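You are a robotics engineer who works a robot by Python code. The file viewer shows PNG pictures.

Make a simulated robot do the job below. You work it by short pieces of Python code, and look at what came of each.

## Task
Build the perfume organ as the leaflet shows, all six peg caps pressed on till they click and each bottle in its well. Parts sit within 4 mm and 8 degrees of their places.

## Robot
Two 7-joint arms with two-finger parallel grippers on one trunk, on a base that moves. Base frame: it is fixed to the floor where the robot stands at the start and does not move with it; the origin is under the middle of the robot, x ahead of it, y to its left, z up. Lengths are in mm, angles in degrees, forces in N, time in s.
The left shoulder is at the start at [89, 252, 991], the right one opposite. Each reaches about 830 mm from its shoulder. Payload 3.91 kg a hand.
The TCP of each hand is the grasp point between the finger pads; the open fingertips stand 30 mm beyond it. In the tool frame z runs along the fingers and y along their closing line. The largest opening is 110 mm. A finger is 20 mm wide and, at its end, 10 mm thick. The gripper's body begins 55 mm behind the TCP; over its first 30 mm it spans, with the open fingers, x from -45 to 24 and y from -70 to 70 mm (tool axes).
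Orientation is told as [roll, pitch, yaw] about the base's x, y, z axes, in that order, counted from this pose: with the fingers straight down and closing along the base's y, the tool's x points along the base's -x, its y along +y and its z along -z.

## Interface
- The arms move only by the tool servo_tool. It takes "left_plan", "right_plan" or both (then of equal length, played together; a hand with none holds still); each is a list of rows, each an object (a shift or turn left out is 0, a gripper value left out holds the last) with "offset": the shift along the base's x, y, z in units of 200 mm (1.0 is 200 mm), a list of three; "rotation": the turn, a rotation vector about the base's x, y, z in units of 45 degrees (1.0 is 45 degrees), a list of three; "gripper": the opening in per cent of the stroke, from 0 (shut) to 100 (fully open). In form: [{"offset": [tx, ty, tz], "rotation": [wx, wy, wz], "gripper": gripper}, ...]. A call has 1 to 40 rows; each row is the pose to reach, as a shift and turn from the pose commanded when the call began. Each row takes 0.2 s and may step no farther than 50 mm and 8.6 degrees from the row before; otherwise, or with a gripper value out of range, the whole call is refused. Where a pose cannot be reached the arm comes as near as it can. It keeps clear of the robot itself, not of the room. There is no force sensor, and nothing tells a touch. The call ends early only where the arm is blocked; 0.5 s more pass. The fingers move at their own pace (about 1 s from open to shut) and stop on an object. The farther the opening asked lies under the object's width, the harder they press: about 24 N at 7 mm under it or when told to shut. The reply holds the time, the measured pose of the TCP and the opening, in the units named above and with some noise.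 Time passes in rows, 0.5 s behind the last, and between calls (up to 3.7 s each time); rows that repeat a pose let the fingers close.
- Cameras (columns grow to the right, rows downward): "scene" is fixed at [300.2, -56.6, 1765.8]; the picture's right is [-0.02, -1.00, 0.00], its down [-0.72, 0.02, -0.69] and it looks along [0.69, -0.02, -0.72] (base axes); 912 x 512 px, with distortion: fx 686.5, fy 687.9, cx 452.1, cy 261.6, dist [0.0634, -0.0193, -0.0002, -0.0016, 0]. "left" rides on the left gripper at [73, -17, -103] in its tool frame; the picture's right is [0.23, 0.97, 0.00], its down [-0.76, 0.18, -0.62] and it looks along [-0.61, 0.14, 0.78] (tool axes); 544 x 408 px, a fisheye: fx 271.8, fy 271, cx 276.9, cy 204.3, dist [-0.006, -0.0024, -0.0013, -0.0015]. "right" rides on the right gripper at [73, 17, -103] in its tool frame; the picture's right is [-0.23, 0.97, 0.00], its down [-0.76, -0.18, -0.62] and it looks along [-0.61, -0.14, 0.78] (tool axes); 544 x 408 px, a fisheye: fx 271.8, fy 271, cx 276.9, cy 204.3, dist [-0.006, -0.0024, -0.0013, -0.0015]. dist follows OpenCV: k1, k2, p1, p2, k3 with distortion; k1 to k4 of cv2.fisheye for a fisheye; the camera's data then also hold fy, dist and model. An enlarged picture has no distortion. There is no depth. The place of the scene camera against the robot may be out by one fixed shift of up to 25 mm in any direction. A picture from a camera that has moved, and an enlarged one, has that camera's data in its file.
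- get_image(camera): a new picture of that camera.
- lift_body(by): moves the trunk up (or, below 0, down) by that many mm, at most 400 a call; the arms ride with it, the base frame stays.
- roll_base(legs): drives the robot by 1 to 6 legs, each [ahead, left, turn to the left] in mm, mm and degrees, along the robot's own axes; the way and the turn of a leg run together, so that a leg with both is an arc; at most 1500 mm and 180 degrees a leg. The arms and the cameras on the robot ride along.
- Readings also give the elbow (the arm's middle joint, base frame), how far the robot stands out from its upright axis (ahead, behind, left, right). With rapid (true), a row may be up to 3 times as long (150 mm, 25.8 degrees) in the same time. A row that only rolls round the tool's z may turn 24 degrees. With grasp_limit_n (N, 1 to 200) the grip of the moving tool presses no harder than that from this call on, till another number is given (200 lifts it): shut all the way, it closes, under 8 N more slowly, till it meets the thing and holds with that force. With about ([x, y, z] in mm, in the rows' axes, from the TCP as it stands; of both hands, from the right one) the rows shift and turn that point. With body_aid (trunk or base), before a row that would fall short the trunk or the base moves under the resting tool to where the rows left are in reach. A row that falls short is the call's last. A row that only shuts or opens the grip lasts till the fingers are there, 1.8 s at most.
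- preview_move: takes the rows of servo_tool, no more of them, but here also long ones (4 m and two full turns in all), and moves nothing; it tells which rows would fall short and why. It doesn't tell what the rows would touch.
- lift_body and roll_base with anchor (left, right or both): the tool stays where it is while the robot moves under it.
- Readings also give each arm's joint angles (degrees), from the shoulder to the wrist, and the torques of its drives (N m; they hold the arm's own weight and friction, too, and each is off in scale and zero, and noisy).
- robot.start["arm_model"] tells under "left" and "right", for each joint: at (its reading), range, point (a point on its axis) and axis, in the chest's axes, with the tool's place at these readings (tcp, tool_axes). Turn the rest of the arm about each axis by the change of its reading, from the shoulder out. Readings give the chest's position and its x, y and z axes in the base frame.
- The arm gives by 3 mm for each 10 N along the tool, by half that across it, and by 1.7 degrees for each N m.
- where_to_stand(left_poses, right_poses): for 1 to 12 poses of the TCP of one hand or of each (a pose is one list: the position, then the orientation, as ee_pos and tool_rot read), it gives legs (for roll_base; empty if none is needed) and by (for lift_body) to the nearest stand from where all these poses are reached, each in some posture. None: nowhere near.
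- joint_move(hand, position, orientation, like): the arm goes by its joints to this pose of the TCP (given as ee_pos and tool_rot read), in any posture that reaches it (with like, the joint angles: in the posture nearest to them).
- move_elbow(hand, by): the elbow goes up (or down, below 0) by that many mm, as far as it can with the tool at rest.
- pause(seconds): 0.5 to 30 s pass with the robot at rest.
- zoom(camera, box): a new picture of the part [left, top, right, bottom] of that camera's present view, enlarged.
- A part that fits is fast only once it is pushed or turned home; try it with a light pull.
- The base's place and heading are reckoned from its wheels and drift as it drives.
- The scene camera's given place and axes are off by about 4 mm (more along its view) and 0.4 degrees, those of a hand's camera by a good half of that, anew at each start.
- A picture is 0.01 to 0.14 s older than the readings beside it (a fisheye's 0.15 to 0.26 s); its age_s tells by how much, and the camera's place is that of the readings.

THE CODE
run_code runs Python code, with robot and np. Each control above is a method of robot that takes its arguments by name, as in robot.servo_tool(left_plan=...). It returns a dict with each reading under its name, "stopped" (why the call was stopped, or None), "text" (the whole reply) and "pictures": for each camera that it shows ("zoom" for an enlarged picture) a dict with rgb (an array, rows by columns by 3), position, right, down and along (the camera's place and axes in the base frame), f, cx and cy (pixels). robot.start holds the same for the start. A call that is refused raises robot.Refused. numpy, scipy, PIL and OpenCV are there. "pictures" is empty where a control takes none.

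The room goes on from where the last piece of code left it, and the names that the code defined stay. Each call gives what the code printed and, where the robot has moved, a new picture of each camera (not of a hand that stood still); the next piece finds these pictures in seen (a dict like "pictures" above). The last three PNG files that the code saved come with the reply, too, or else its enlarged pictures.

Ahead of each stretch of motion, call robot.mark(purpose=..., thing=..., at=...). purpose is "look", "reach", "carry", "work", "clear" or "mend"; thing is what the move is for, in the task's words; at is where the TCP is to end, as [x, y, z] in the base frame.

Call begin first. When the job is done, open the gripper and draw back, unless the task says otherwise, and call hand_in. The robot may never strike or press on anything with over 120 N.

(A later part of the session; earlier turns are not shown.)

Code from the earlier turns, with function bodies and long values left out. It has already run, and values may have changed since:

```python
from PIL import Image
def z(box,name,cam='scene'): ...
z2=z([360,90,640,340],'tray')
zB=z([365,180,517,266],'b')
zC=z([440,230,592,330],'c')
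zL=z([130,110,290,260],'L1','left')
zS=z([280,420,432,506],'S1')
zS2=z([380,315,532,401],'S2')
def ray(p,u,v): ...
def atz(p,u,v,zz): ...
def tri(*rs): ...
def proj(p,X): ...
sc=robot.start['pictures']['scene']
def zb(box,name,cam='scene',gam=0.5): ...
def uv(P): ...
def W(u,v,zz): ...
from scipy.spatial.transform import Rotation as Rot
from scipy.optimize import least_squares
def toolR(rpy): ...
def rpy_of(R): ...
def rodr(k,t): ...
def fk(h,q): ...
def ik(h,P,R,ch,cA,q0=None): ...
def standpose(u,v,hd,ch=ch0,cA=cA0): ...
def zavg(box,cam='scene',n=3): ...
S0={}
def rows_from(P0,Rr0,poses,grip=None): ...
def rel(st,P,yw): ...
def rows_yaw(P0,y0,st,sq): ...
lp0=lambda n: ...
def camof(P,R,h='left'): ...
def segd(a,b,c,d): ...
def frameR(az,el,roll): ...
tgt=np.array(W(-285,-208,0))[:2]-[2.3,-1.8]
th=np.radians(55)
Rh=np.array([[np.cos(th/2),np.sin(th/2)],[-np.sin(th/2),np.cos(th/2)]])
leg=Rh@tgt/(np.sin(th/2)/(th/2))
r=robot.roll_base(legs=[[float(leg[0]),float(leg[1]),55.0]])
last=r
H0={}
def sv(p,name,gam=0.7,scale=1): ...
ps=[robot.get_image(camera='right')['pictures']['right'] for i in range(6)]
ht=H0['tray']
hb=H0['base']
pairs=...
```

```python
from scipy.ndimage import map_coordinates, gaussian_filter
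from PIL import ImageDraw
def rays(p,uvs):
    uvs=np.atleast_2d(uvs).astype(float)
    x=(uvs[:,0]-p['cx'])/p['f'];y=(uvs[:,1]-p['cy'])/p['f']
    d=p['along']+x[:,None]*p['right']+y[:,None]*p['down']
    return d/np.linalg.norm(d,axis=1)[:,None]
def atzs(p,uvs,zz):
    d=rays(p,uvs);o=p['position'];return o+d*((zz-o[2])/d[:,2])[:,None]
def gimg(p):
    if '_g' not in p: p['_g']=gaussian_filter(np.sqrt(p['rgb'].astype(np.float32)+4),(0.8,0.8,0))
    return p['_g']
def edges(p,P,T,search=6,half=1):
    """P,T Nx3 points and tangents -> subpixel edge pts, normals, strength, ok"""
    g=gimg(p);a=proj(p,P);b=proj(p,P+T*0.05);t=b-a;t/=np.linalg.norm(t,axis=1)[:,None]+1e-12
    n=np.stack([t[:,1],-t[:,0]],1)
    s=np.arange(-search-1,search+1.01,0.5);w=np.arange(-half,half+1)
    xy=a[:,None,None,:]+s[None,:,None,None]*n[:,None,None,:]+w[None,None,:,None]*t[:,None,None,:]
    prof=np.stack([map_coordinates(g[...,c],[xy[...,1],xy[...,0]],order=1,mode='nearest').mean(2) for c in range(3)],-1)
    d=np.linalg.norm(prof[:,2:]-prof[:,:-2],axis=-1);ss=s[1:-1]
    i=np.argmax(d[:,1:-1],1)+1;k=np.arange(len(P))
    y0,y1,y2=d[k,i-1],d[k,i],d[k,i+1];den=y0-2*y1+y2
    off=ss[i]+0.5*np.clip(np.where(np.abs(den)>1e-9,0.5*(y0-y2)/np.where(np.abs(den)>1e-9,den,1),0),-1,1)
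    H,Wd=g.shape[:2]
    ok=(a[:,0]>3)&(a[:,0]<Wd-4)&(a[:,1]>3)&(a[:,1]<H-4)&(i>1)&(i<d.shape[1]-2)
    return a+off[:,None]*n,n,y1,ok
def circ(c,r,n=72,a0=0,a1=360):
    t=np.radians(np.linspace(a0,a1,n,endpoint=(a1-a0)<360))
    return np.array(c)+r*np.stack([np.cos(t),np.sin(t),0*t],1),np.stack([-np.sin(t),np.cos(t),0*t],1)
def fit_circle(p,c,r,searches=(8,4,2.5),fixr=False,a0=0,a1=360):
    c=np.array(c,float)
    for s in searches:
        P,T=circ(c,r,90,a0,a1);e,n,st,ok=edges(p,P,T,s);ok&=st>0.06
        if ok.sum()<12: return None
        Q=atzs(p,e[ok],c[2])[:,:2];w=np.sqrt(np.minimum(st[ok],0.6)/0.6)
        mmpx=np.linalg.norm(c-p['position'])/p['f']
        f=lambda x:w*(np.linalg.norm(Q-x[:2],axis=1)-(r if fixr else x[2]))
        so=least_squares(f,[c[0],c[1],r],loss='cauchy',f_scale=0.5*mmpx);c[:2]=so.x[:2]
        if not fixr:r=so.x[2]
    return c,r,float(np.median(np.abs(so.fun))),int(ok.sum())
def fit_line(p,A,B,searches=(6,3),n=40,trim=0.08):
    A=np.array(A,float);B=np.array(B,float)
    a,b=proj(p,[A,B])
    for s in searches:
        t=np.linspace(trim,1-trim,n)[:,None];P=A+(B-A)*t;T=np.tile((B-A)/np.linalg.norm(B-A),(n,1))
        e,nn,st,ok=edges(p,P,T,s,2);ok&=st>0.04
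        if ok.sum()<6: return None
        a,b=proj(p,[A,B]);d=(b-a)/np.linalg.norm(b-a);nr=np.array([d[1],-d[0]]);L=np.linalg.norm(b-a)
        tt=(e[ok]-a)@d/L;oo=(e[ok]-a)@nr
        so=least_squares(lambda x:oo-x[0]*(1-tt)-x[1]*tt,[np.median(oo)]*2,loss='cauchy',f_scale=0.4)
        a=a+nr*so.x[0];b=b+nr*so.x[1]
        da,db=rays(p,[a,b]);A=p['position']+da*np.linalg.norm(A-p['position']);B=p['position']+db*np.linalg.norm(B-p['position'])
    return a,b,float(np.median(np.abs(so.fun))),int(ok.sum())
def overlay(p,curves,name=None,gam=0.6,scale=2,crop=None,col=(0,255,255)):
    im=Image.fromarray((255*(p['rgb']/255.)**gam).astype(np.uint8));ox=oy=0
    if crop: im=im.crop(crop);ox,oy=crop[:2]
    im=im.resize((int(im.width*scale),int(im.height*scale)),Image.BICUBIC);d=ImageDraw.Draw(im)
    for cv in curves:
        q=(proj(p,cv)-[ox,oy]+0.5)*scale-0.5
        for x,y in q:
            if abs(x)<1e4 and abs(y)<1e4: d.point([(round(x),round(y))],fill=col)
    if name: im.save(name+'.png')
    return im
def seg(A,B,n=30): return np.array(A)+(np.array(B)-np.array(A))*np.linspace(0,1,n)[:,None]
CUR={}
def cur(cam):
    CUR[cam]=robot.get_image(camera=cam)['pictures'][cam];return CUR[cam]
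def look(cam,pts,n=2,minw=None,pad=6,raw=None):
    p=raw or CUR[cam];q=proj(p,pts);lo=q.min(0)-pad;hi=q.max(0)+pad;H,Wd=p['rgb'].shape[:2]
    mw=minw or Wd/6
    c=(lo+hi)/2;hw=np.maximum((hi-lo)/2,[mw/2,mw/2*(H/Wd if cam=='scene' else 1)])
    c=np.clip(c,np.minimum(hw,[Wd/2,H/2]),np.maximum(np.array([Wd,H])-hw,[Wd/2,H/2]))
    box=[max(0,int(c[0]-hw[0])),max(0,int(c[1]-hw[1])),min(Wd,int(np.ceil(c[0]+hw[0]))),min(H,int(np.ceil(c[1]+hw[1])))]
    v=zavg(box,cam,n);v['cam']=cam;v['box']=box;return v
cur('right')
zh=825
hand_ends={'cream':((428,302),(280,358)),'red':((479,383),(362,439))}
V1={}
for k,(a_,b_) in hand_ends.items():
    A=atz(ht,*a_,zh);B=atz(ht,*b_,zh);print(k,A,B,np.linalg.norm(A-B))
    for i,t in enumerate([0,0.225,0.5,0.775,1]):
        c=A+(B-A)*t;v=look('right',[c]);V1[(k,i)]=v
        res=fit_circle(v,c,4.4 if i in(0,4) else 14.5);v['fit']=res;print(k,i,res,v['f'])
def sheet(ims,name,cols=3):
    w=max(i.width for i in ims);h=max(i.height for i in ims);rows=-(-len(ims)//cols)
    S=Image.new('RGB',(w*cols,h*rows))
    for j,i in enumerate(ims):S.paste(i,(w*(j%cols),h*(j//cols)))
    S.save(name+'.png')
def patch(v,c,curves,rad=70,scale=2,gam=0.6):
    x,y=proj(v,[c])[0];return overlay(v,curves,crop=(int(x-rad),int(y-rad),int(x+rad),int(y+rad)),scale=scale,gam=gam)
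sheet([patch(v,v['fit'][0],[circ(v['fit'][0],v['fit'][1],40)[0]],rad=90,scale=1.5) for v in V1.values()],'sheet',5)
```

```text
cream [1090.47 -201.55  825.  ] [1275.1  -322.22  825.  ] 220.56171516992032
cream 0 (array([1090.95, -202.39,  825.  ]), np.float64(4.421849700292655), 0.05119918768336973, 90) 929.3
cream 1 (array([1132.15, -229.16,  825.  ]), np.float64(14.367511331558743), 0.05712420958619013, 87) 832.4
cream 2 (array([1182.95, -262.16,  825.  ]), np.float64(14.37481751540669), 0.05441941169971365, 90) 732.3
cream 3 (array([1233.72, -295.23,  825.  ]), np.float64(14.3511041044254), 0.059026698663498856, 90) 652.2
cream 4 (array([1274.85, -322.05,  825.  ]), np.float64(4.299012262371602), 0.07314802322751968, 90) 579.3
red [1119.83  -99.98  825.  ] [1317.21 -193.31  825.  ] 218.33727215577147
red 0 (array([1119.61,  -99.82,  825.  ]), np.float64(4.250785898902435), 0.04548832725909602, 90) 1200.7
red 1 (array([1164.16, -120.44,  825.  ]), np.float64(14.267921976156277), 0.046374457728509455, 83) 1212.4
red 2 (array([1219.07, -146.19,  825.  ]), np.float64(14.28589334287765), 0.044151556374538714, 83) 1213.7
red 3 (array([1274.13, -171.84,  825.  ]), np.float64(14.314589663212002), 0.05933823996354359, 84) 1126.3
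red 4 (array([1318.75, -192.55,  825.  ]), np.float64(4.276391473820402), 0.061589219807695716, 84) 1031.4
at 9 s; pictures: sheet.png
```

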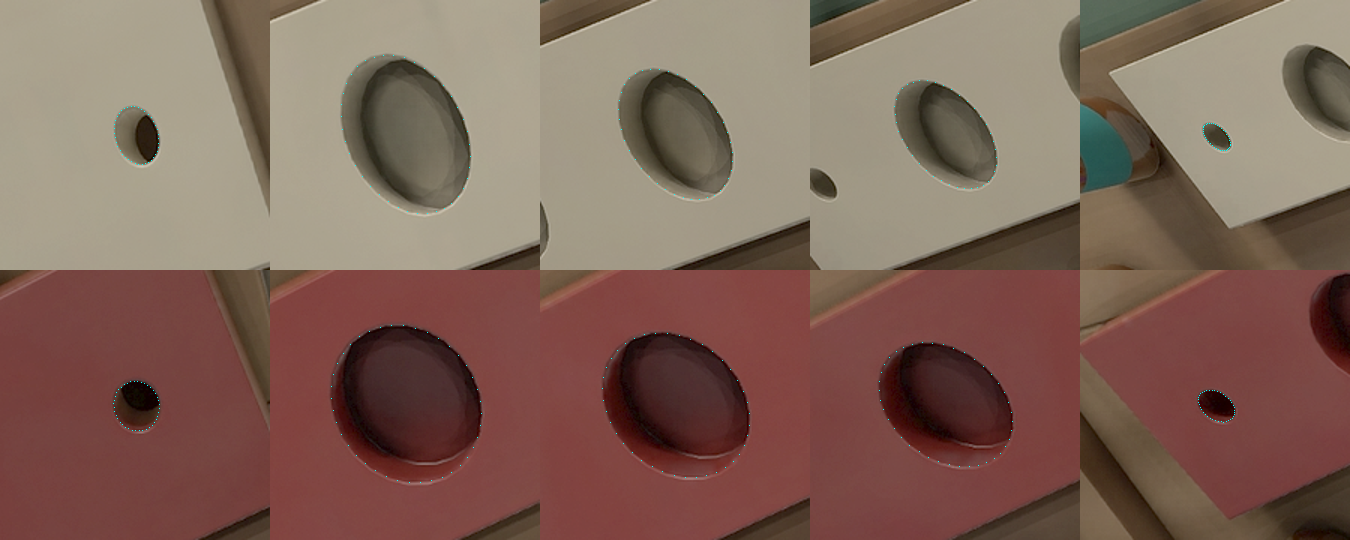

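```python
OBS=[]  # (feature, viewid, cam, pos, axes(3x3 rows right,down,along), xy, sigma_rad)
def addobs(name,vid,v,pix,sig=None):
    cam=v.get('cam','scene')
    xy=np.array([(pix[0]-v['cx'])/v['f'],(pix[1]-v['cy'])/v['f']])
    OBS[:]=[o for o in OBS if not(o[0]==name and o[1]==vid)]
    OBS.append((name,vid,cam,np.array(v.get('pos0',v['position'])),np.array(v.get('ax0',[v['right'],v['down'],v['along']])),xy,sig or (1e-4 if cam=='scene' else 2.5e-4)))
for (k,i),v in V1.items(): addobs(f'{k}{i}','r1',v,proj(v,[v['fit'][0]])[0])
pat=[]
A=atz(ht,506,484,zh);B=atz(ht,484.5,488,zh);print(A,B)
d=np.array([np.cos(np.radians(-33)),np.sin(np.radians(-33)),0])
for i,t in enumerate([0,49.2,109.8,170.4]):
    c=A+d*t;v=look('right',[c]);res=fit_circle(v,c,4.3 if i in(0,4) else 14.3);print('black',i,res)
    if res and i<3: addobs(f'black{i}','r1',v,proj(v,[res[0]])[0])
    if res: pat.append(patch(v,res[0],[circ(res[0],res[1],40)[0]],rad=90,scale=1.5))
scn={'black':[(zB,156,411),(zB,241,320),(zB,339,213),(zB,433,111),(zB,506,33)],'red':[(zC,233,280),(zC,283,187),(zC,340,78),(zB,832,271),(zB,879,180)],'cream':[(zC,530,330),(zC,591,241),(zC,661,138),(zC,728,38),(z2,619,272)]}
def bestS(P,marg=50):
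    best=None
    for v in S0.values():
        q=proj(v,np.atleast_2d(P));m=min(q[:,0].min(),912-q[:,0].max(),q[:,1].min(),514-q[:,1].max())
        if best is None or m>best[0]: best=(m,v)
    return best[1]
for k,L in scn.items():
    for i,a_ in enumerate(L):
        c=atz(*a_,zh);v=bestS(c);res=fit_circle(v,c,4.3 if i in(0,4) else 14.3,searches=(5,3,2));print(k,i,res)
        addobs(f'{k}{i}','s0',v,proj(v,[res[0]])[0]);pat.append(patch(v,res[0],[circ(res[0],res[1],40)[0]],rad=60,scale=2.25))
sheet(pat,'sheet',5)
```

```text
[1224.75   49.22  825.  ] [1259.49   24.32  825.  ]
black 0 (array([1226.98,   49.74,  825.  ]), np.float64(4.457069872513921), 0.08249902436029505, 37)
black 1 (array([1262.65,   23.85,  825.  ]), np.float64(12.833063350101117), 0.17168137483980428, 51)
black 2 (array([1313.11,  -10.72,  825.  ]), np.float64(13.58025504402994), 0.15499363094503593, 41)
black 3 (array([1366.7 ,  -44.52,  825.  ]), np.float64(15.000421292903916), 0.17453421371572406, 51)
black 0 (array([1240.21,   39.2 ,  825.  ]), np.float64(4.265857084510024), 0.08930742069037922, 90)
black 1 (array([1282.14,   13.12,  825.  ]), np.float64(14.288952894999086), 0.0846764615626574, 90)
black 2 (array([1333.88,  -19.08,  825.  ]), np.float64(14.237010015020786), 0.09116357790322382, 90)
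black 3 (array([1385.59,  -51.35,  825.  ]), np.float64(14.253336462195735), 0.10395013962937583, 89)
black 4 (array([1427.6 ,  -77.51,  825.  ]), np.float64(4.245454031228528), 0.07010182286439903, 90)
red 0 (array([1144.31, -114.36,  825.  ]), np.float64(4.31846280665475), 0.06931223889611715, 90)
red 1 (array([1189.47, -134.32,  825.  ]), np.float64(14.346377118579301), 0.06445568885203201, 90)
red 2 (array([1245.35, -158.97,  825.  ]), np.float64(14.3176333229262), 0.06783107351323903, 90)
red 3 (array([1301.2 , -183.57,  825.  ]), np.float64(14.335437220571222), 0.0688662168473062, 90)
red 4 (array([1346.36, -203.44,  825.  ]), np.float64(4.290478445815001), 0.07575921388019635, 90)
cream 0 (array([1117.84, -218.06,  825.  ]), np.float64(4.377730973926136), 0.0412836189692527, 90)
cream 1 (array([1159.82, -244.14,  825.  ]), np.float64(14.413485983360633), 0.06316795476686288, 90)
cream 2 (array([1211.61, -276.37,  825.  ]), np.float64(14.404151751112295), 0.07388081886661091, 89)
cream 3 (array([1263.57, -308.55,  825.  ]), np.float64(14.402576653046118), 0.06732370806801846, 89)
cream 4 (array([1305.6, -334.6,  825. ]), np.float64(4.36882631859166), 0.05165762033793264, 90)
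at 9 s; pictures: sheet.png
```

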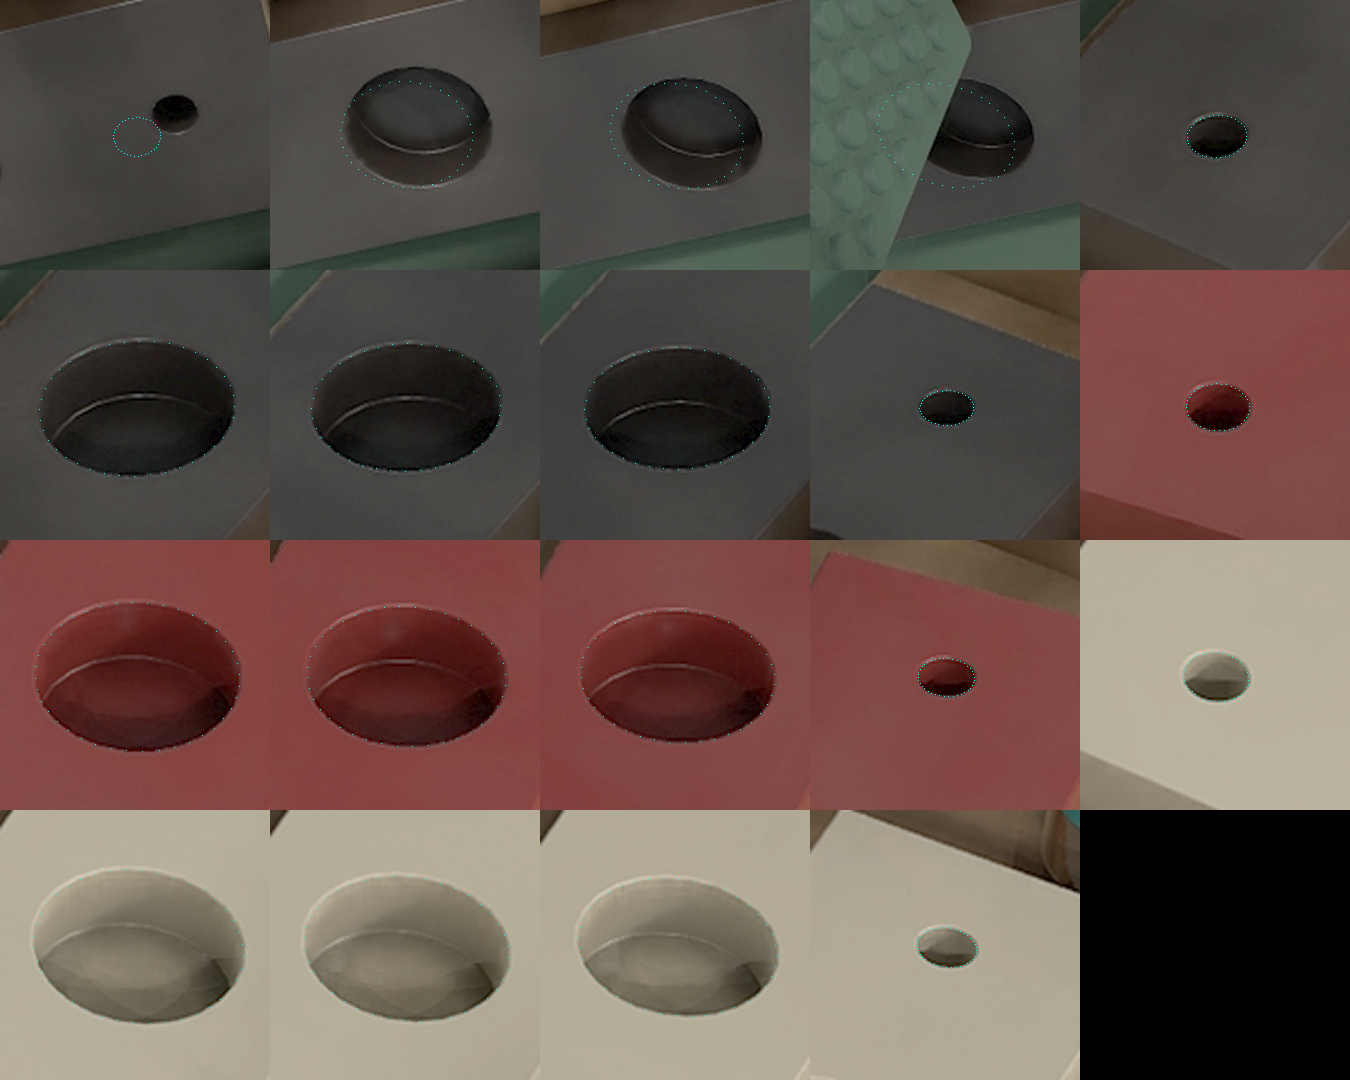

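```python
def isect(l1,l2):
    a=np.cross(np.r_[l1[0],1],np.r_[l1[1],1]);b=np.cross(np.r_[l2[0],1],np.r_[l2[1],1]);x=np.cross(a,b);return x[:2]/x[2]
def fit_quad(v,Q,searches=(5,2.5)):
    Q=np.array(Q,float);L=[]
    for i in range(4):
        ln=np.linalg.norm(Q[(i+1)%4]-Q[i])
        L.append(fit_line(v,Q[i],Q[(i+1)%4],searches,n=60 if ln>20 else 14,trim=0.04 if ln>20 else 0.2))
    return L
def slot_ends(v,Q,searches=(5,2.5)):
    # Q: rear-left, rear-right, front-right, front-left ; returns centre pts of rear and front end at z of Q and width
    zz=Q[0][2];L=fit_quad(v,Q,searches)
    cs=np.array([isect(L[i-1],L[i]) for i in range(4)]);P=atzs(v,cs,zz)
    return P,[ (round(l[2],2),l[3]) for l in L]
zp=821
pat=[]
Qs={'slotL':[atz(zS,*q,zp) for q in [(258,173),(285,147),(607,381),(584,409)]],'slotR':[atz(zS2,*q,zp) for q in [(206,219),(228,199),(533,383),(515,406)]]}
Qh={'slotL':[atz(hb,*q,zp) for q in [(290,386),(281,388),(356,224),(368,221)]],'slotR':[atz(hb,*q,zp) for q in [(69,430),(60,432),(71,294),(82,291)]]}
for k in Qs:
    for vid,v,Q in (('s0',bestS(np.array(Qs[k])),Qs[k]),('r1',look('right',Qh[k]),Qh[k])):
        P,info=slot_ends(v,Q,(6,3,2));print(k,vid,P[:,:2].tolist(),info,[round(np.linalg.norm(P[i]-P[i-1]),2) for i in range(4)])
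        addobs(k+'_r',vid,v,proj(v,[(P[0]+P[1])/2])[0]);addobs(k+'_f',vid,v,proj(v,[(P[2]+P[3])/2])[0])
        cv=[seg(P[i-1],P[i],60 if i%2==0 else 8) for i in range(4)]
        pat+= [patch(v,(P[0]+P[1])/2,cv,rad=45,scale=3),patch(v,(P[2]+P[3])/2,cv,rad=45,scale=3)]
sheet(pat,'sheet',4)
```

```text
slotL s0 [[822.1015888389795, 124.96682241791453], [829.7387716115909, 119.30140500479175], [765.1618590796984, 35.13974855065303], [757.540690541189, 40.63194716664264]] [(0.05, 14), (0.07, 60), (0.09, 14), (0.04, 60)] [np.float64(106.21), np.float64(9.51), np.float64(106.08), np.float64(9.39)]
slotL r1 [[801.5789269753568, 145.57619991128135], [808.9174954047357, 139.6496981058382], [743.2415473303654, 56.81033641998275], [735.8827598429159, 62.75990991276632]] [(0.03, 14), (0.03, 60), (0.04, 14), (0.04, 60)] [np.float64(105.71), np.float64(9.43), np.float64(105.72), np.float64(9.46)]
slotR s0 [[997.8240443322993, -9.44877808733682], [1005.4115179340831, -15.096198520183776], [940.8476626842496, -99.42773835368189], [933.3369976199369, -93.68165822575384]] [(0.03, 14), (0.08, 60), (0.12, 14), (0.03, 60)] [np.float64(106.08), np.float64(9.46), np.float64(106.21), np.float64(9.46)]
Traceback (most recent call last):
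  File "code23", line 21, in <module>
    P,info=slot_ends(v,Q,(6,3,2));print(k,vid,P[:,:2].tolist(),info,[round(np.linalg.norm(P[i]-P[i-1]),2) for i in range(4)])
           ~~~~~~~~~^^^^^^^^^^^^^
  File "code23", line 13, in slot_ends
    cs=np.array([isect(L[i-1],L[i]) for i in range(4)]);P=atzs(v,cs,zz)
                 ~~~~~^^^^^^^^^^^^^
  File "code23", line 3, in isect
    a=np.cross(np.r_[l1[0],1],np.r_[l1[1],1]);b=np.cross(np.r_[l2[0],1],np.r_[l2[1],1]);x=np.cross(a,b);return x[:2]/x[2]
                                                               ~~^^^
TypeError: 'NoneType' object is not subscriptable
at 9 s; pictures: 130_zoom.png, 131_zoom.png, 132_zoom.png
```

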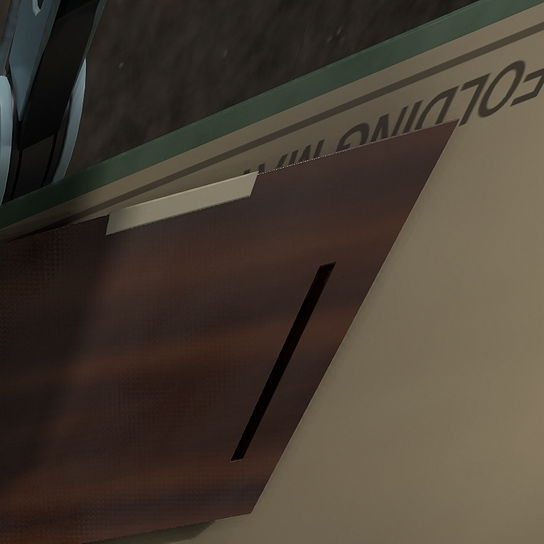

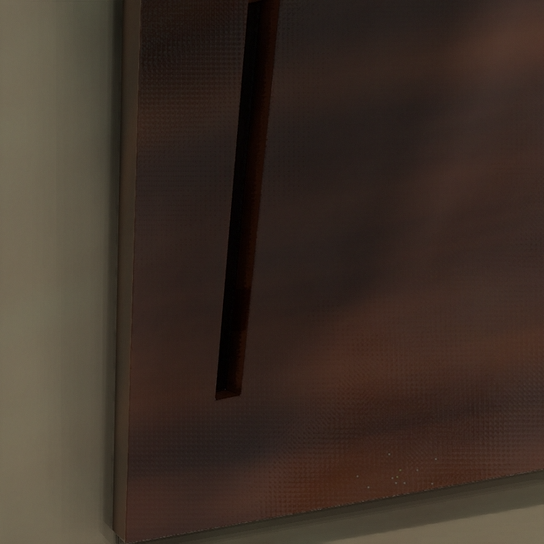

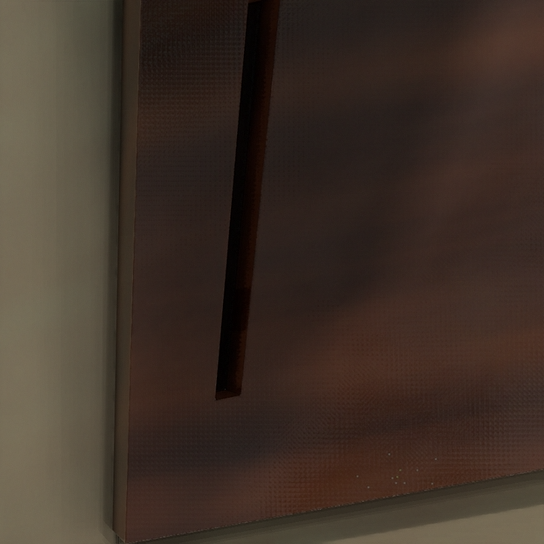

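```python
try:
    t=robot.zoom(camera='right',box=[340,-30,430,60]);print('neg ok',{a:b for a,b in t['pictures']['zoom'].items() if a in('f','cx','cy')})
except robot.Refused as e: print(e)
t=robot.zoom(camera='right',box=[340,0,430,60]);print({a:b for a,b in t['pictures']['zoom'].items() if a in('f','cx','cy')})
hb['cam']='right'
v=zavg([330,0,470,70],'right');v['cam']='right'
P,info=slot_ends(v,Qh['slotR'],(6,3,2));print(P,info,[round(np.linalg.norm(P[i]-P[i-1]),2) for i in range(4)])
addobs('slotR_r','r1',v,proj(v,[(P[0]+P[1])/2])[0]);addobs('slotR_f','r1',v,proj(v,[(P[2]+P[3])/2])[0])
cv=[seg(P[i-1],P[i],60 if i%2==0 else 8) for i in range(4)]
pat+= [patch(v,(P[0]+P[1])/2,cv,rad=45,scale=3),patch(v,(P[2]+P[3])/2,cv,rad=45,scale=3)]
A=np.array([1218.5,50.5,825])
for i,t in enumerate([0,49.2,109.8]):
    c=A+d*t;v=look('right',[c]);res=fit_circle(v,c,4.3 if i in(0,4) else 14.3,searches=(14,8,4,2.5));print('black',i,res)
    addobs(f'black{i}','r1',v,proj(v,[res[0]])[0])
    pat.append(patch(v,res[0],[circ(res[0],res[1],40)[0]],rad=90,scale=1.5))
sheet(pat,'sheet',4)
```

```text
-30 is not a number from 0 to 408
{'f': 948.9, 'cx': -250.0, 'cy': 1089.2}
[[974.4    8.24 821.  ]
 [981.89   2.51 821.  ]
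 [915.76 -80.57 821.  ]
 [908.29 -74.68 821.  ]] [(0.07, 14), (0.04, 60), (0.03, 14), (0.08, 60)] [np.float64(106.05), np.float64(9.42), np.float64(106.18), np.float64(9.51)]
black 0 (array([1218.41,   51.52,  825.  ]), np.float64(4.25725968368444), 0.035133690686222074, 90)
black 1 (array([1259.59,   24.39,  825.  ]), np.float64(14.265376933644259), 0.05344563835700189, 90)
black 2 (array([1310.58,   -8.63,  825.  ]), np.float64(14.243719779858472), 0.048994913745709745, 90)
at 9 s; pictures: sheet.png
```

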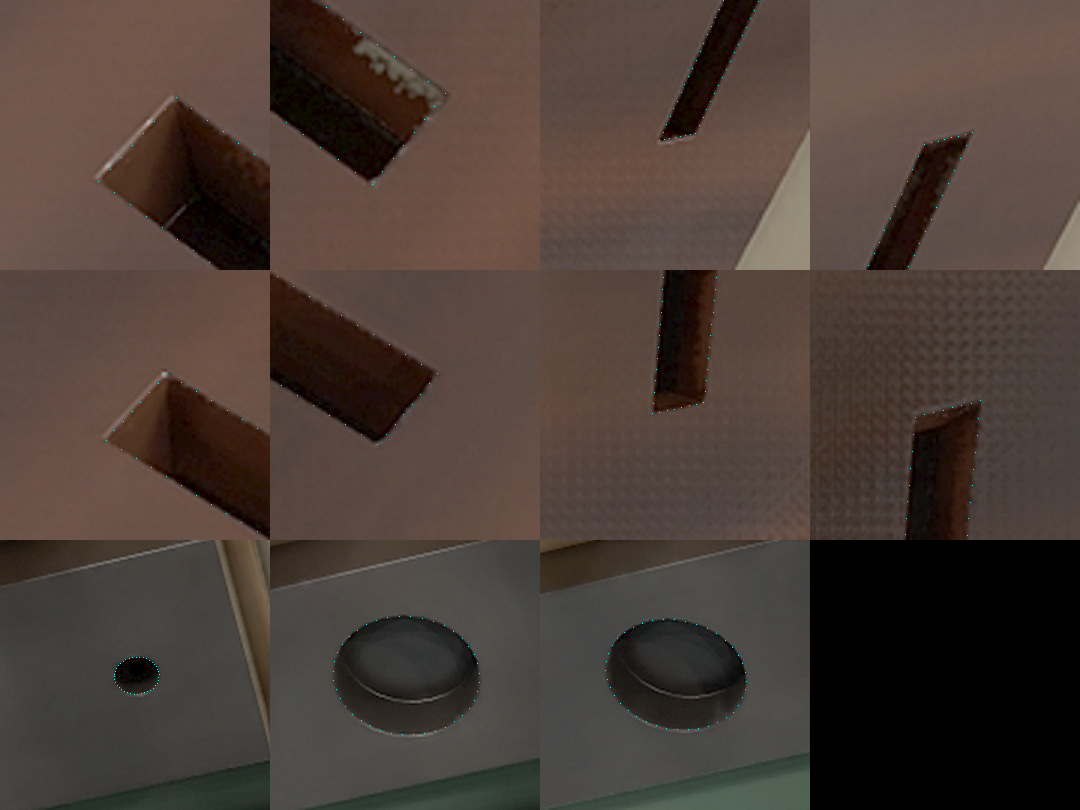

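```python
from scipy.sparse import lil_matrix
FEAT={};DELTA={'scene':np.zeros(6),'right':np.zeros(6),'left':np.zeros(6)};VD={}
VSIG=[0.25,0.25,0.25,0.06,0.06,0.06]
def apply_delta(cam,pos,ax,dl,vd=None):
    if cam=='scene':
        Rm=Rot.from_rotvec(np.radians(dl[3:])).as_matrix();pos2=pos+dl[:3];ax2=ax@Rm.T
    else:
        pos2=pos+dl[:3]@ax;ax2=Rot.from_rotvec(np.radians(dl[3:])).as_matrix().T@ax
    if vd is not None:
        pos2=pos2+vd[:3];ax2=ax2@Rot.from_rotvec(np.radians(vd[3:])).as_matrix().T
    return pos2,ax2
def ortho(ax):
    u,s,vt=np.linalg.svd(ax);return u@vt
def corr(v,vid=None):
    if 'pos0' not in v: v['pos0']=np.array(v['position']);v['ax0']=ortho(np.array([v['right'],v['down'],v['along']]))
    cam=v.get('cam','scene');pos,ax=apply_delta(cam,v['pos0'],v['ax0'],DELTA[cam],VD.get(vid or v.get('vid')))
    v['position']=pos;v['right'],v['down'],v['along']=ax;return v
CONS=[]  # functions of feature dict -> residual array
def cons_default(F):
    r=[]
    for grp in ([k for k in F if k[:-1] in('red','black','cream')],[k for k in F if k.startswith('slot')]):
        zz=np.array([F[k][2] for k in grp]);r+=list((zz-zz.mean())/0.05)
    return r
def BA(verbose=True,extra=None):
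    names=sorted({o[0] for o in OBS});vids=sorted({o[1] for o in OBS if o[2]!='scene'});cams=['scene','right','left']
    for n in names:
        if n not in FEAT:
            os_=[o for o in OBS if o[0]==n];rs=[]
            for o in os_:
                pos,ax=apply_delta(o[2],o[3],ortho(o[4]),DELTA[o[2]]);dd=np.r_[o[5],1]@ax;rs.append((pos,dd/np.linalg.norm(dd)))
            FEAT[n]=tri(*rs)[0] if len(rs)>1 else rs[0][0]+rs[0][1]*(825-rs[0][0][2])/rs[0][1][2]
    x0=np.concatenate([FEAT[n] for n in names]+[DELTA[c] for c in cams]+[VD.get(v,np.zeros(6)) for v in vids]);nf=3*len(names)
    grp={}
    for o in OBS: grp.setdefault(o[1],[]).append(o)
    G=[(vid,L[0][2],L[0][3],ortho(L[0][4]),np.array([names.index(o[0]) for o in L]),np.array([o[5] for o in L]),np.array([o[6] for o in L]),[o[0] for o in L]) for vid,L in grp.items()]
    def unpack(x):
        return x[:nf].reshape(-1,3),{c:x[nf+6*i:nf+6*i+6] for i,c in enumerate(cams)},{v:x[nf+18+6*i:nf+24+6*i] for i,v in enumerate(vids)}
    def res(x,detail=False):
        X,D,Vd=unpack(x);r=[];det={}
        for vid,cam,pos,ax,idx,xy,sg,nm in G:
            p2,a2=apply_delta(cam,pos,ax,D[cam],Vd.get(vid));c=(X[idx]-p2)@a2.T
            dm=np.c_[xy,np.ones(len(xy))];dm/=np.linalg.norm(dm,axis=1)[:,None];dist=np.linalg.norm(c,axis=1)
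            e=c/dist[:,None]-dm;r.append((e*dist[:,None]/np.hypot(sg*dist,0.05)[:,None]).ravel());det[vid]=dict(zip(nm,np.round(np.linalg.norm(e,axis=1)*dist,2)))
        if detail: return det
        r.append(D['scene']/[40,40,15,0.5,0.5,3])
        for c in('right','left'): r.append(D[c]/[2,2,2,0.25,0.25,0.25])
        for v in vids: r.append(Vd[v]/VSIG)
        F=dict(zip(names,X));r.append(np.array(cons_default(F)))
        for f in CONS: r.append(np.atleast_1d(f(F,D)))
        return np.concatenate(r)
    so=least_squares(res,x0,loss='soft_l1',f_scale=3,x_scale='jac',max_nfev=30)
    X,D,Vd=unpack(so.x);FEAT.update(zip(names,X.copy()));DELTA.update({k:v.copy() for k,v in D.items()});VD.update({k:v.copy() for k,v in Vd.items()})
    cov=np.linalg.pinv(so.jac.T@so.jac);sd=np.sqrt(np.diag(cov))
    if verbose:
        print('cost',round(so.cost,1),'n',len(so.fun),len(x0))
        for i,c in enumerate(cams): print(c,D[c],'+-',sd[nf+6*i:nf+6*i+6])
        det=res(so.x,True)
        for vid in det: print(vid,VD.get(vid),'max',max(det[vid].items(),key=lambda t:t[1]),'med',np.median(list(det[vid].values())))
    return dict(zip(names,sd[:nf].reshape(-1,3)))
for n in {o[0] for o in OBS}:
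    o=[o for o in OBS if o[0]==n][0];dd=np.r_[o[5],1]@o[4];FEAT[n]=o[3]+dd*(823-o[3][2])/dd[2]
CONS[:]=[lambda F,D:(np.linalg.norm(F['red0']-F['red4'])-220)/0.3]
SD=BA()
for k in sorted(FEAT):print(k,FEAT[k],SD[k])
for k in('red','cream','black'):print(k,np.linalg.norm(FEAT[k+'0']-FEAT[k+'4']))
print(np.linalg.norm(FEAT['slotL_r']-FEAT['slotR_r']),np.linalg.norm(FEAT['slotL_r']-FEAT['slotL_f']))
for v in S0.values(): corr(v)
sv(S0['fr1'],'a',0.6);sv(S0['fr2'],'b',0.6)
vf=look('right',[[1440,-230,900],[1460,-110,950],[1420,-290,850]],pad=12);corr(vf,'r1');sv(vf,'c',0.6,1.5)
```

```text
cost 5.5 n 152 81
scene [-21.69  28.46  -3.22   0.09   0.01  -1.12] +- [2.45 4.06 2.58 0.06 0.06 0.26]
right [-0.09  0.03 -0.05  0.17 -0.   -0.03] +- [2.   1.99 1.99 0.1  0.17 0.2 ]
left [ 0.  0. -0.  0.  0. -0.] +- [2.   2.   2.   0.25 0.25 0.25]
r1 [ 0.   -0.    0.   -0.01  0.01  0.  ] max ('slotL_r', np.float64(0.16)) med 0.03
s0 None max ('cream4', np.float64(0.14)) med 0.04
black0 [1217.76   50.68  824.06] [2.23 2.28 2.11]
black1 [1259.     23.69  824.06] [2.21 2.34 2.11]
black2 [1309.97   -9.38  824.06] [2.19 2.43 2.11]
black3 [1360.83  -42.53  824.06] [2.18 2.55 2.11]
black4 [1402.16  -69.44  824.06] [2.18 2.66 2.11]
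cream0 [1090.41 -203.52  824.06] [2.07 2.1  2.11]
cream1 [1131.73 -230.34  824.06] [2.1  2.13 2.11]
cream2 [1182.68 -263.43  824.06] [2.14 2.2  2.11]
cream3 [1233.66 -296.52  824.06] [2.19 2.28 2.11]
cream4 [1274.92 -323.34  824.06] [2.24 2.37 2.11]
red0 [1119.03 -100.67  824.05] [2.06 2.11 2.11]
red1 [1163.66 -121.36  824.05] [2.06 2.15 2.11]
red2 [1218.72 -147.09  824.06] [2.07 2.23 2.11]
red3 [1273.87 -172.73  824.06] [2.09 2.33 2.11]
red4 [1318.52 -193.43  824.06] [2.11 2.43 2.11]
slotL_f [739.28  58.42 821.92] [2.3  2.5  2.09]
slotL_r [805.15 140.97 821.93] [2.43 2.39 2.09]
slotR_f [911.5  -78.75 821.92] [2.09 2.16 2.09]
slotR_r [977.51   3.95 821.92] [2.15 2.12 2.09]
red 219.99783346445656
cream 220.00267403843236
black 220.07202819223332
220.19249748325404 105.61045147836754
at 9 s; pictures: a.png, b.png, c.png
```

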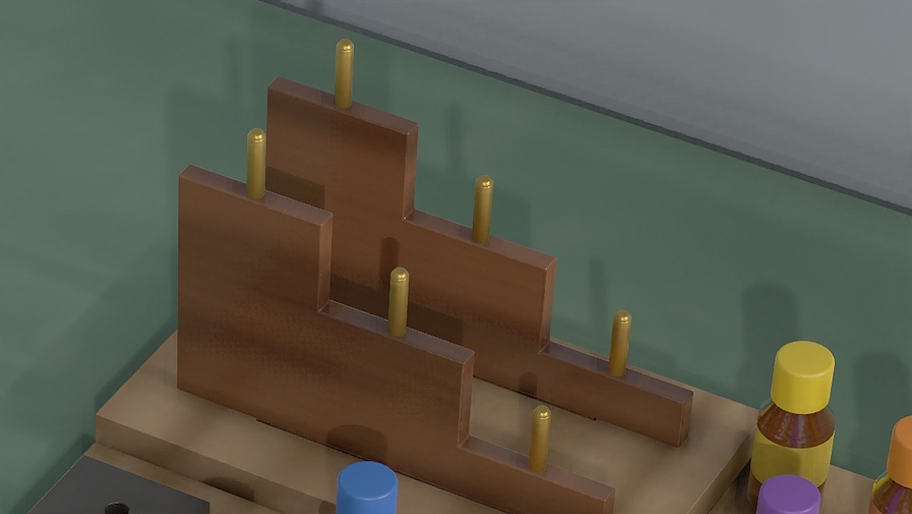

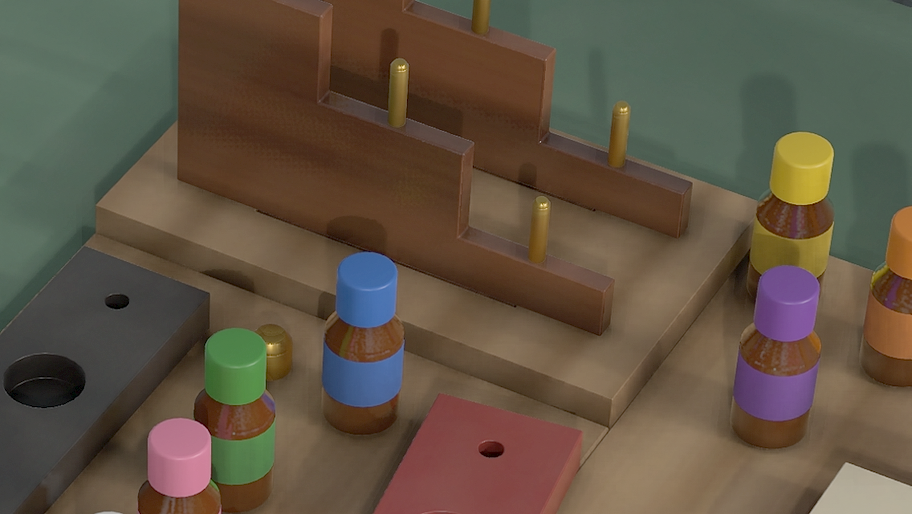

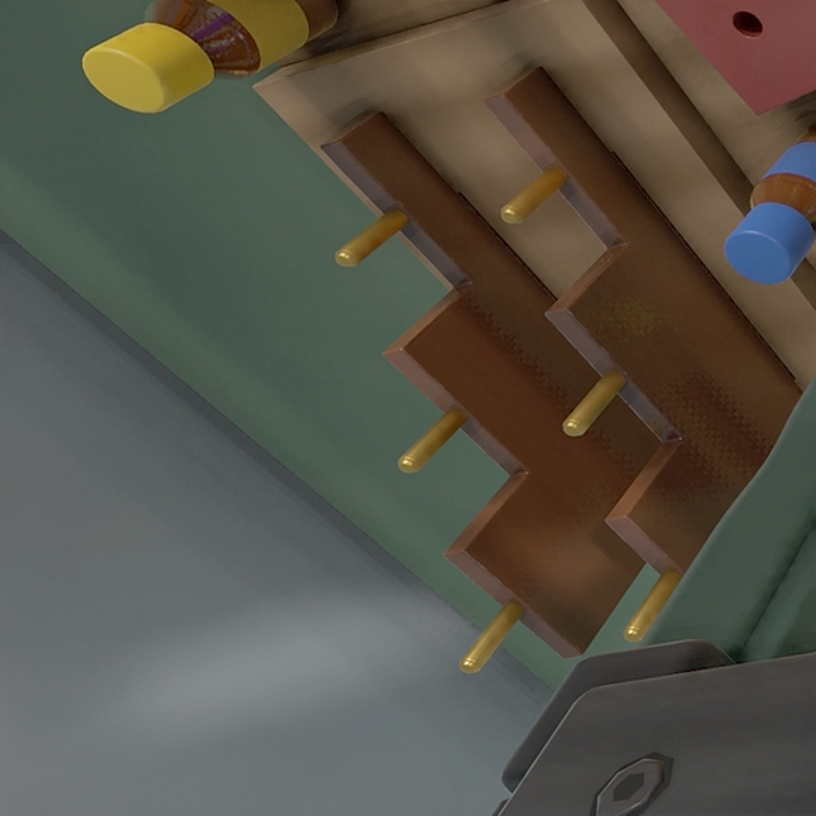

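```python
fa,fb=S0['fr1'],S0['fr2']
def T2(sv_,sp,hp): return tri(ray(sv_,*sp),ray(vf,hp[0]/1.5,hp[1]/1.5))
pts={'N front bot':(fb,(601,335),(541,66)),'N s1 front top':(fb,(603,290),(503,93)),'N s1 back':(fb,(458,236),(627,244)),'N s2 front':(fb,(462,153),(564,312)),'N s2 back':(fb,(317,101),(681,439)),'N s3 front':(fa,(321,223),(622,516)),
'F front bot':(fb,(679,237),(381,111)),'F s1 front':(fb,(683,193),(340,142)),'F s1 back':(fb,(538,142),(471,284)),'F s2 front':(fa,(545,267),(402,349)),'F s2 back':(fa,(402,219),(528,472)),'F s3 front':(fa,(407,133),(462,550)),'F s3 back':(fa,(267,87),(582,653)),
'N p1':(fa,(542,413),(511,213)),'N p2':(fa,(400,275),(574,426)),'N p3':(fa,(256,136),(634,631)),'F p1':(fa,(622,318),(346,257)),'F p2':(fa,(484,183),(408,463)),'F p3':(fa,(345,47),(469,664)),'N slotf':(fb,(516,306),(613,152)),'F slotf':(fb,(595,210),(459,192))}
TP={}
for k,a_ in pts.items():
    X,e=T2(*a_);TP[k]=X;print(k,X,e,uv(X))
```

```text
N front bot [1380.81 -238.89  819.77] [0.2, 0.2] [262.01 187.72]
N s1 front top [1373.54 -236.77  846.5 ] [0.1, 0.1] [254.74 185.62]
N s1 back [1409.87 -190.09  842.59] [0.1, 0.1] [260.4 244.5]
N s2 front [1423.6  -191.63  868.56] [0.1, 0.1] [272.82 250.56]
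N s2 back [1450.91 -142.57  872.1 ] [0.0, 0.0] [269.59 306.61]
N s3 front [1454.55 -143.17  906.71] [0.1, 0.1] [272.98 308.05]
F front bot [1433.39 -273.62  819.93] [0.2, 0.2] [325.02 186.57]
F s1 front [1434.57 -273.41  838.98] [0.2, 0.2] [325.9  187.39]
F s1 back [1464.73 -224.92  840.75] [0.3, 0.3] [325.38 244.49]
F s2 front [1461.1  -223.93  879.94] [0.3, 0.3] [321.78 243.38]
F s2 back [1501.12 -177.24  873.71] [0.3, 0.3] [330.55 304.24]
F s3 front [1500.36 -177.14  911.17] [0.1, 0.1] [329.87 303.92]
F s3 back [1532.34 -129.47  910.32] [0.1, 0.1] [331.32 361.31]
N p1 [1396.49 -216.6   866.56] [0.1, 0.1] [263.3  214.94]
N p2 [1427.77 -168.47  903.36] [0.1, 0.1] [263.93 272.35]
N p3 [1467.2  -120.73  934.61] [0.1, 0.1] [271.64 333.78]
F p1 [1449.56 -251.06  865.9 ] [0.1, 0.1] [326.58 214.29]
F p2 [1477.14 -202.55  905.32] [0.2, 0.2] [323.87 270.02]
F p3 [1514.71 -155.32  938.1 ] [0.2, 0.2] [330.28 330.04]
N slotf [1399.56 -210.95  818.4 ] [0.2, 0.2] [262.87 221.37]
F slotf [1450.23 -245.27  819.95] [0.1, 0.1] [324.05 219.53]
at 9 s; pictures: none, as the robot has not moved
```

```python
from scipy.spatial.transform import Slerp
ST8={}
def upd(r):
    global last
    last=r
    for h in('left','right'):
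        ST8[h]=(np.array(r[h+'_ee_pos'],float),toolR(r[h+'_tool_rot']))
upd(last)
CMD={h:(ST8[h][0].copy(),ST8[h][1].copy()) for h in ST8};GR={'left':100.,'right':100.}
def Ry(y): return toolR([0,0,y])
def path(P0,Rr0,wps,blend=40,vmax=46,wmax=8.2,acc=16,vend=None,n=None):
    """wps: list of (P,R). corners are rounded; speed ramps up and down. returns poses at 0.2 s"""
    Ps=[np.array(P0,float)]+[np.array(w[0],float) for w in wps];Rs=[Rr0]+[w[1] for w in wps]
    rv=[np.zeros(3)]
    for i in range(1,len(Rs)):
        c=Rot.from_matrix(Rs[i]@Rr0.T).as_rotvec(degrees=True);a_=np.linalg.norm(c)
        if a_>1e-6:
            c2=c*(a_-360)/a_
            if np.linalg.norm(c2-rv[-1])<np.linalg.norm(c-rv[-1]): c=c2
        rv.append(c)
    k=vmax/wmax;X=[np.r_[p,r*k] for p,r in zip(Ps,rv)]
    X=[x for i,x in enumerate(X) if i==0 or np.linalg.norm(x-X[i-1])>1e-6]
    if len(X)==1: return [(Ps[0],np.zeros(3),1.0)]
    bl=blend if hasattr(blend,'__len__') else [blend]*len(X)
    D=[X[0]]
    for i in range(1,len(X)-1):
        a_,b_,c_=X[i-1],X[i],X[i+1];la=np.linalg.norm(b_-a_);lb=np.linalg.norm(c_-b_)
        r1=min(bl[i-1],la*(0.5 if i>1 else 0.95));r2=min(bl[i-1],lb*(0.5 if i<len(X)-2 else 0.95))
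        s=b_+(a_-b_)*r1/la;e=b_+(c_-b_)*r2/lb
        D+=list(D[-1]+(s-D[-1])*np.linspace(0,1,60)[1:,None])
        t=np.linspace(0,1,40)[1:,None];D+=list((1-t)**2*s+2*t*(1-t)*b_+t**2*e)
    D+=list(D[-1]+(X[-1]-D[-1])*np.linspace(0,1,60)[1:,None]);D=np.array(D)
    dD=np.diff(D,axis=0);ds=np.maximum(np.linalg.norm(dD[:,:3],axis=1),np.linalg.norm(dD[:,3:],axis=1))+1e-9;s=np.r_[0,np.cumsum(ds)];L=s[-1]
    sg=np.linspace(0,L,1500);sm=(sg[1:]+sg[:-1])/2
    v=np.minimum(vmax,np.minimum(np.sqrt(2*acc*sm),np.sqrt(2*(vend or acc*0.7)*(L-sm))));T=np.r_[0,np.cumsum(np.diff(sg)/v)]
    N=max(1,int(np.ceil(T[-1]))) if n is None else n
    ss=np.interp(np.arange(1,N+1)*T[-1]/N,T,sg)
    out=np.stack([np.interp(ss,s,D[:,j]) for j in range(6)],1)
    return [(o[:3],o[3:]/k,f/L) for o,f in zip(out,ss)]
def mkrows(h,wps,grip=None,gspan=(0,1),base=None,**kw):
    P0,Rr0=base or CMD[h];pl=path(P0,Rr0,wps,**kw);rows=[]
    for P,rv,f in pl:
        d={'offset':[float(x) for x in (P-P0)/200],'rotation':[float(x) for x in rv/45]}
        if grip is not None and (f>=gspan[0]): d['gripper']=float(grip)
        rows.append(d)
    return rows
LOG=[]
def play(right=None,left=None,quiet=False,**kw):
    a_={}
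    if right: a_['right_plan']=right
    if left: a_['left_plan']=left
    r=robot.servo_tool(**a_,**kw);upd(r)
    for h,rows in(('right',right),('left',left)):
        if rows:
            CMD[h]=(CMD[h][0]+np.array(rows[-1].get('offset',[0,0,0]))*200,Rot.from_rotvec(np.array(rows[-1].get('rotation',[0,0,0]))*45,degrees=True).as_matrix()@CMD[h][1])
            for w in rows:
                if 'gripper' in w: GR[h]=w['gripper']
            e=ST8[h][0]-CMD[h][0];er=Rot.from_matrix(ST8[h][1]@CMD[h][1].T).as_rotvec(degrees=True)
            LOG.append((h,CMD[h][0].copy(),e,er))
            if not quiet: print(h,'t',r['t'],'n',len(rows),'pos',ST8[h][0],'rpy',r[h+'_tool_rot'],'err',e,er,'open',r[h+'_opening'],'q',r[h+'_joint angles'])
    ex=[l for l in r['text'].split('\n') if not any(l.startswith(s) for s in('t:','left_','right_','trunk tr','robot x','stands','chest'))]
    if r['stopped'] or ex: print('!!',r['stopped'],ex)
    return r
def prev(right=None,left=None):
    a_={}
    if right: a_['right_plan']=right
    if left: a_['left_plan']=left
    t=robot.preview_move(**a_)['text'];print(t);return t.startswith('every')
print('lotus leaflet',[(h,uv(atz(sc,781,28,h))) for h in(1100,1150,1200)],uv(atz(sc,710,205,900)))
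rr=mkrows('right',[(W(130,200,1050),Ry(-35))],grip=70)
ll=mkrows('left',[(W(-630,195,1055),frameR(-55,-10,40))]);print(len(rr),len(ll))
n=max(len(rr),len(ll))
rr=mkrows('right',[(W(130,200,1050),Ry(-35))],n=n);ll=mkrows('left',[(W(-630,195,1055),frameR(-55,-10,40))],n=n)
prev(rr,ll)
```

```text
lotus leaflet [(1100, array([ 668.68, -132.05])), (1150, array([ 562.29, -139.96])), (1200, array([ 455.89, -147.87]))] [ 341.43 -148.79]
15 14
every row is in reach
at 9 s; pictures: scene
```

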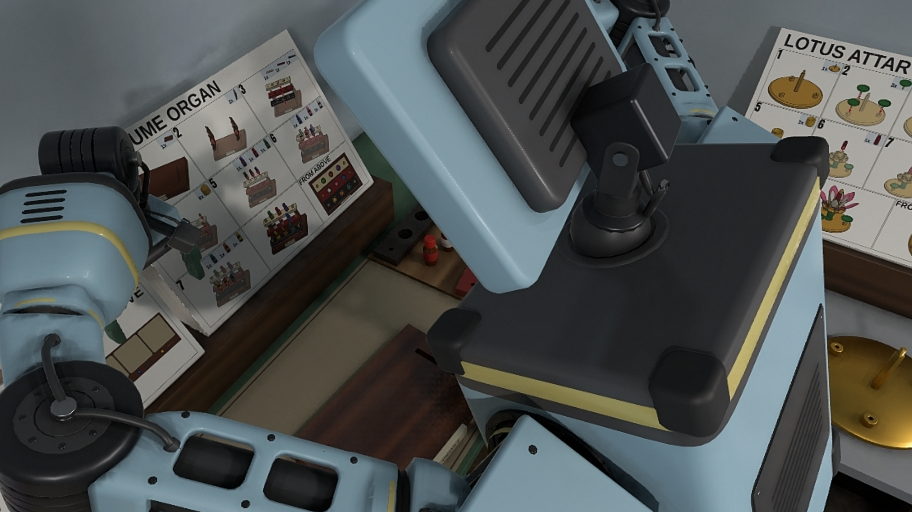

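```python
cur('right')
KEEP={}
KEEP['r1']=[corr(dict(zavg(b,'right'),cam='right',vid='r1')) for b in ([35,70,125,160],[40,100,130,190],[100,45,190,135],[165,20,255,110],[195,0,285,90],[115,130,205,220],[190,115,280,205])]+[vf]
vf['vid']='r1'
FT={}
FT['r110']=[dict(zavg(b,'right'),cam='right') for b in([135,150,225,240],[355,110,445,200])];FT['r110pose']=ST8['right']
robot.mark(purpose='reach',thing='side frame',at=W(266,290,885))
r=play(rr,ll)
```

```text
right t 12.8 n 15 pos [1277.4 -157.8 1048.8] rpy [-0.1, 0.1, -34.7] err [ 1.47 -0.01 -1.2 ] [-0.02  0.14  0.3 ] open 110.1 q [123.2, 74.9, -93.9, 113.2, -84.2, 95.5, -52.0]
left t 12.8 n 15 pos [ 631.   245.7 1054.8] rpy [-74.5, 49.2, 47.0] err [-0.56  0.49 -0.2 ] [-0.09  0.23  0.19] open 110.0 q [97.7, 78.6, -90.2, 90.5, -14.5, 94.6, -144.7]
!! None ["left joints allow a turn about the tool's z of: [30.0, -330.0]", "right joints allow a turn about the tool's z of: [220.0, -120.0]"]
at 13 s; pictures: scene, right, left, 172_zoom.png, 173_zoom.png, 174_zoom.png
```

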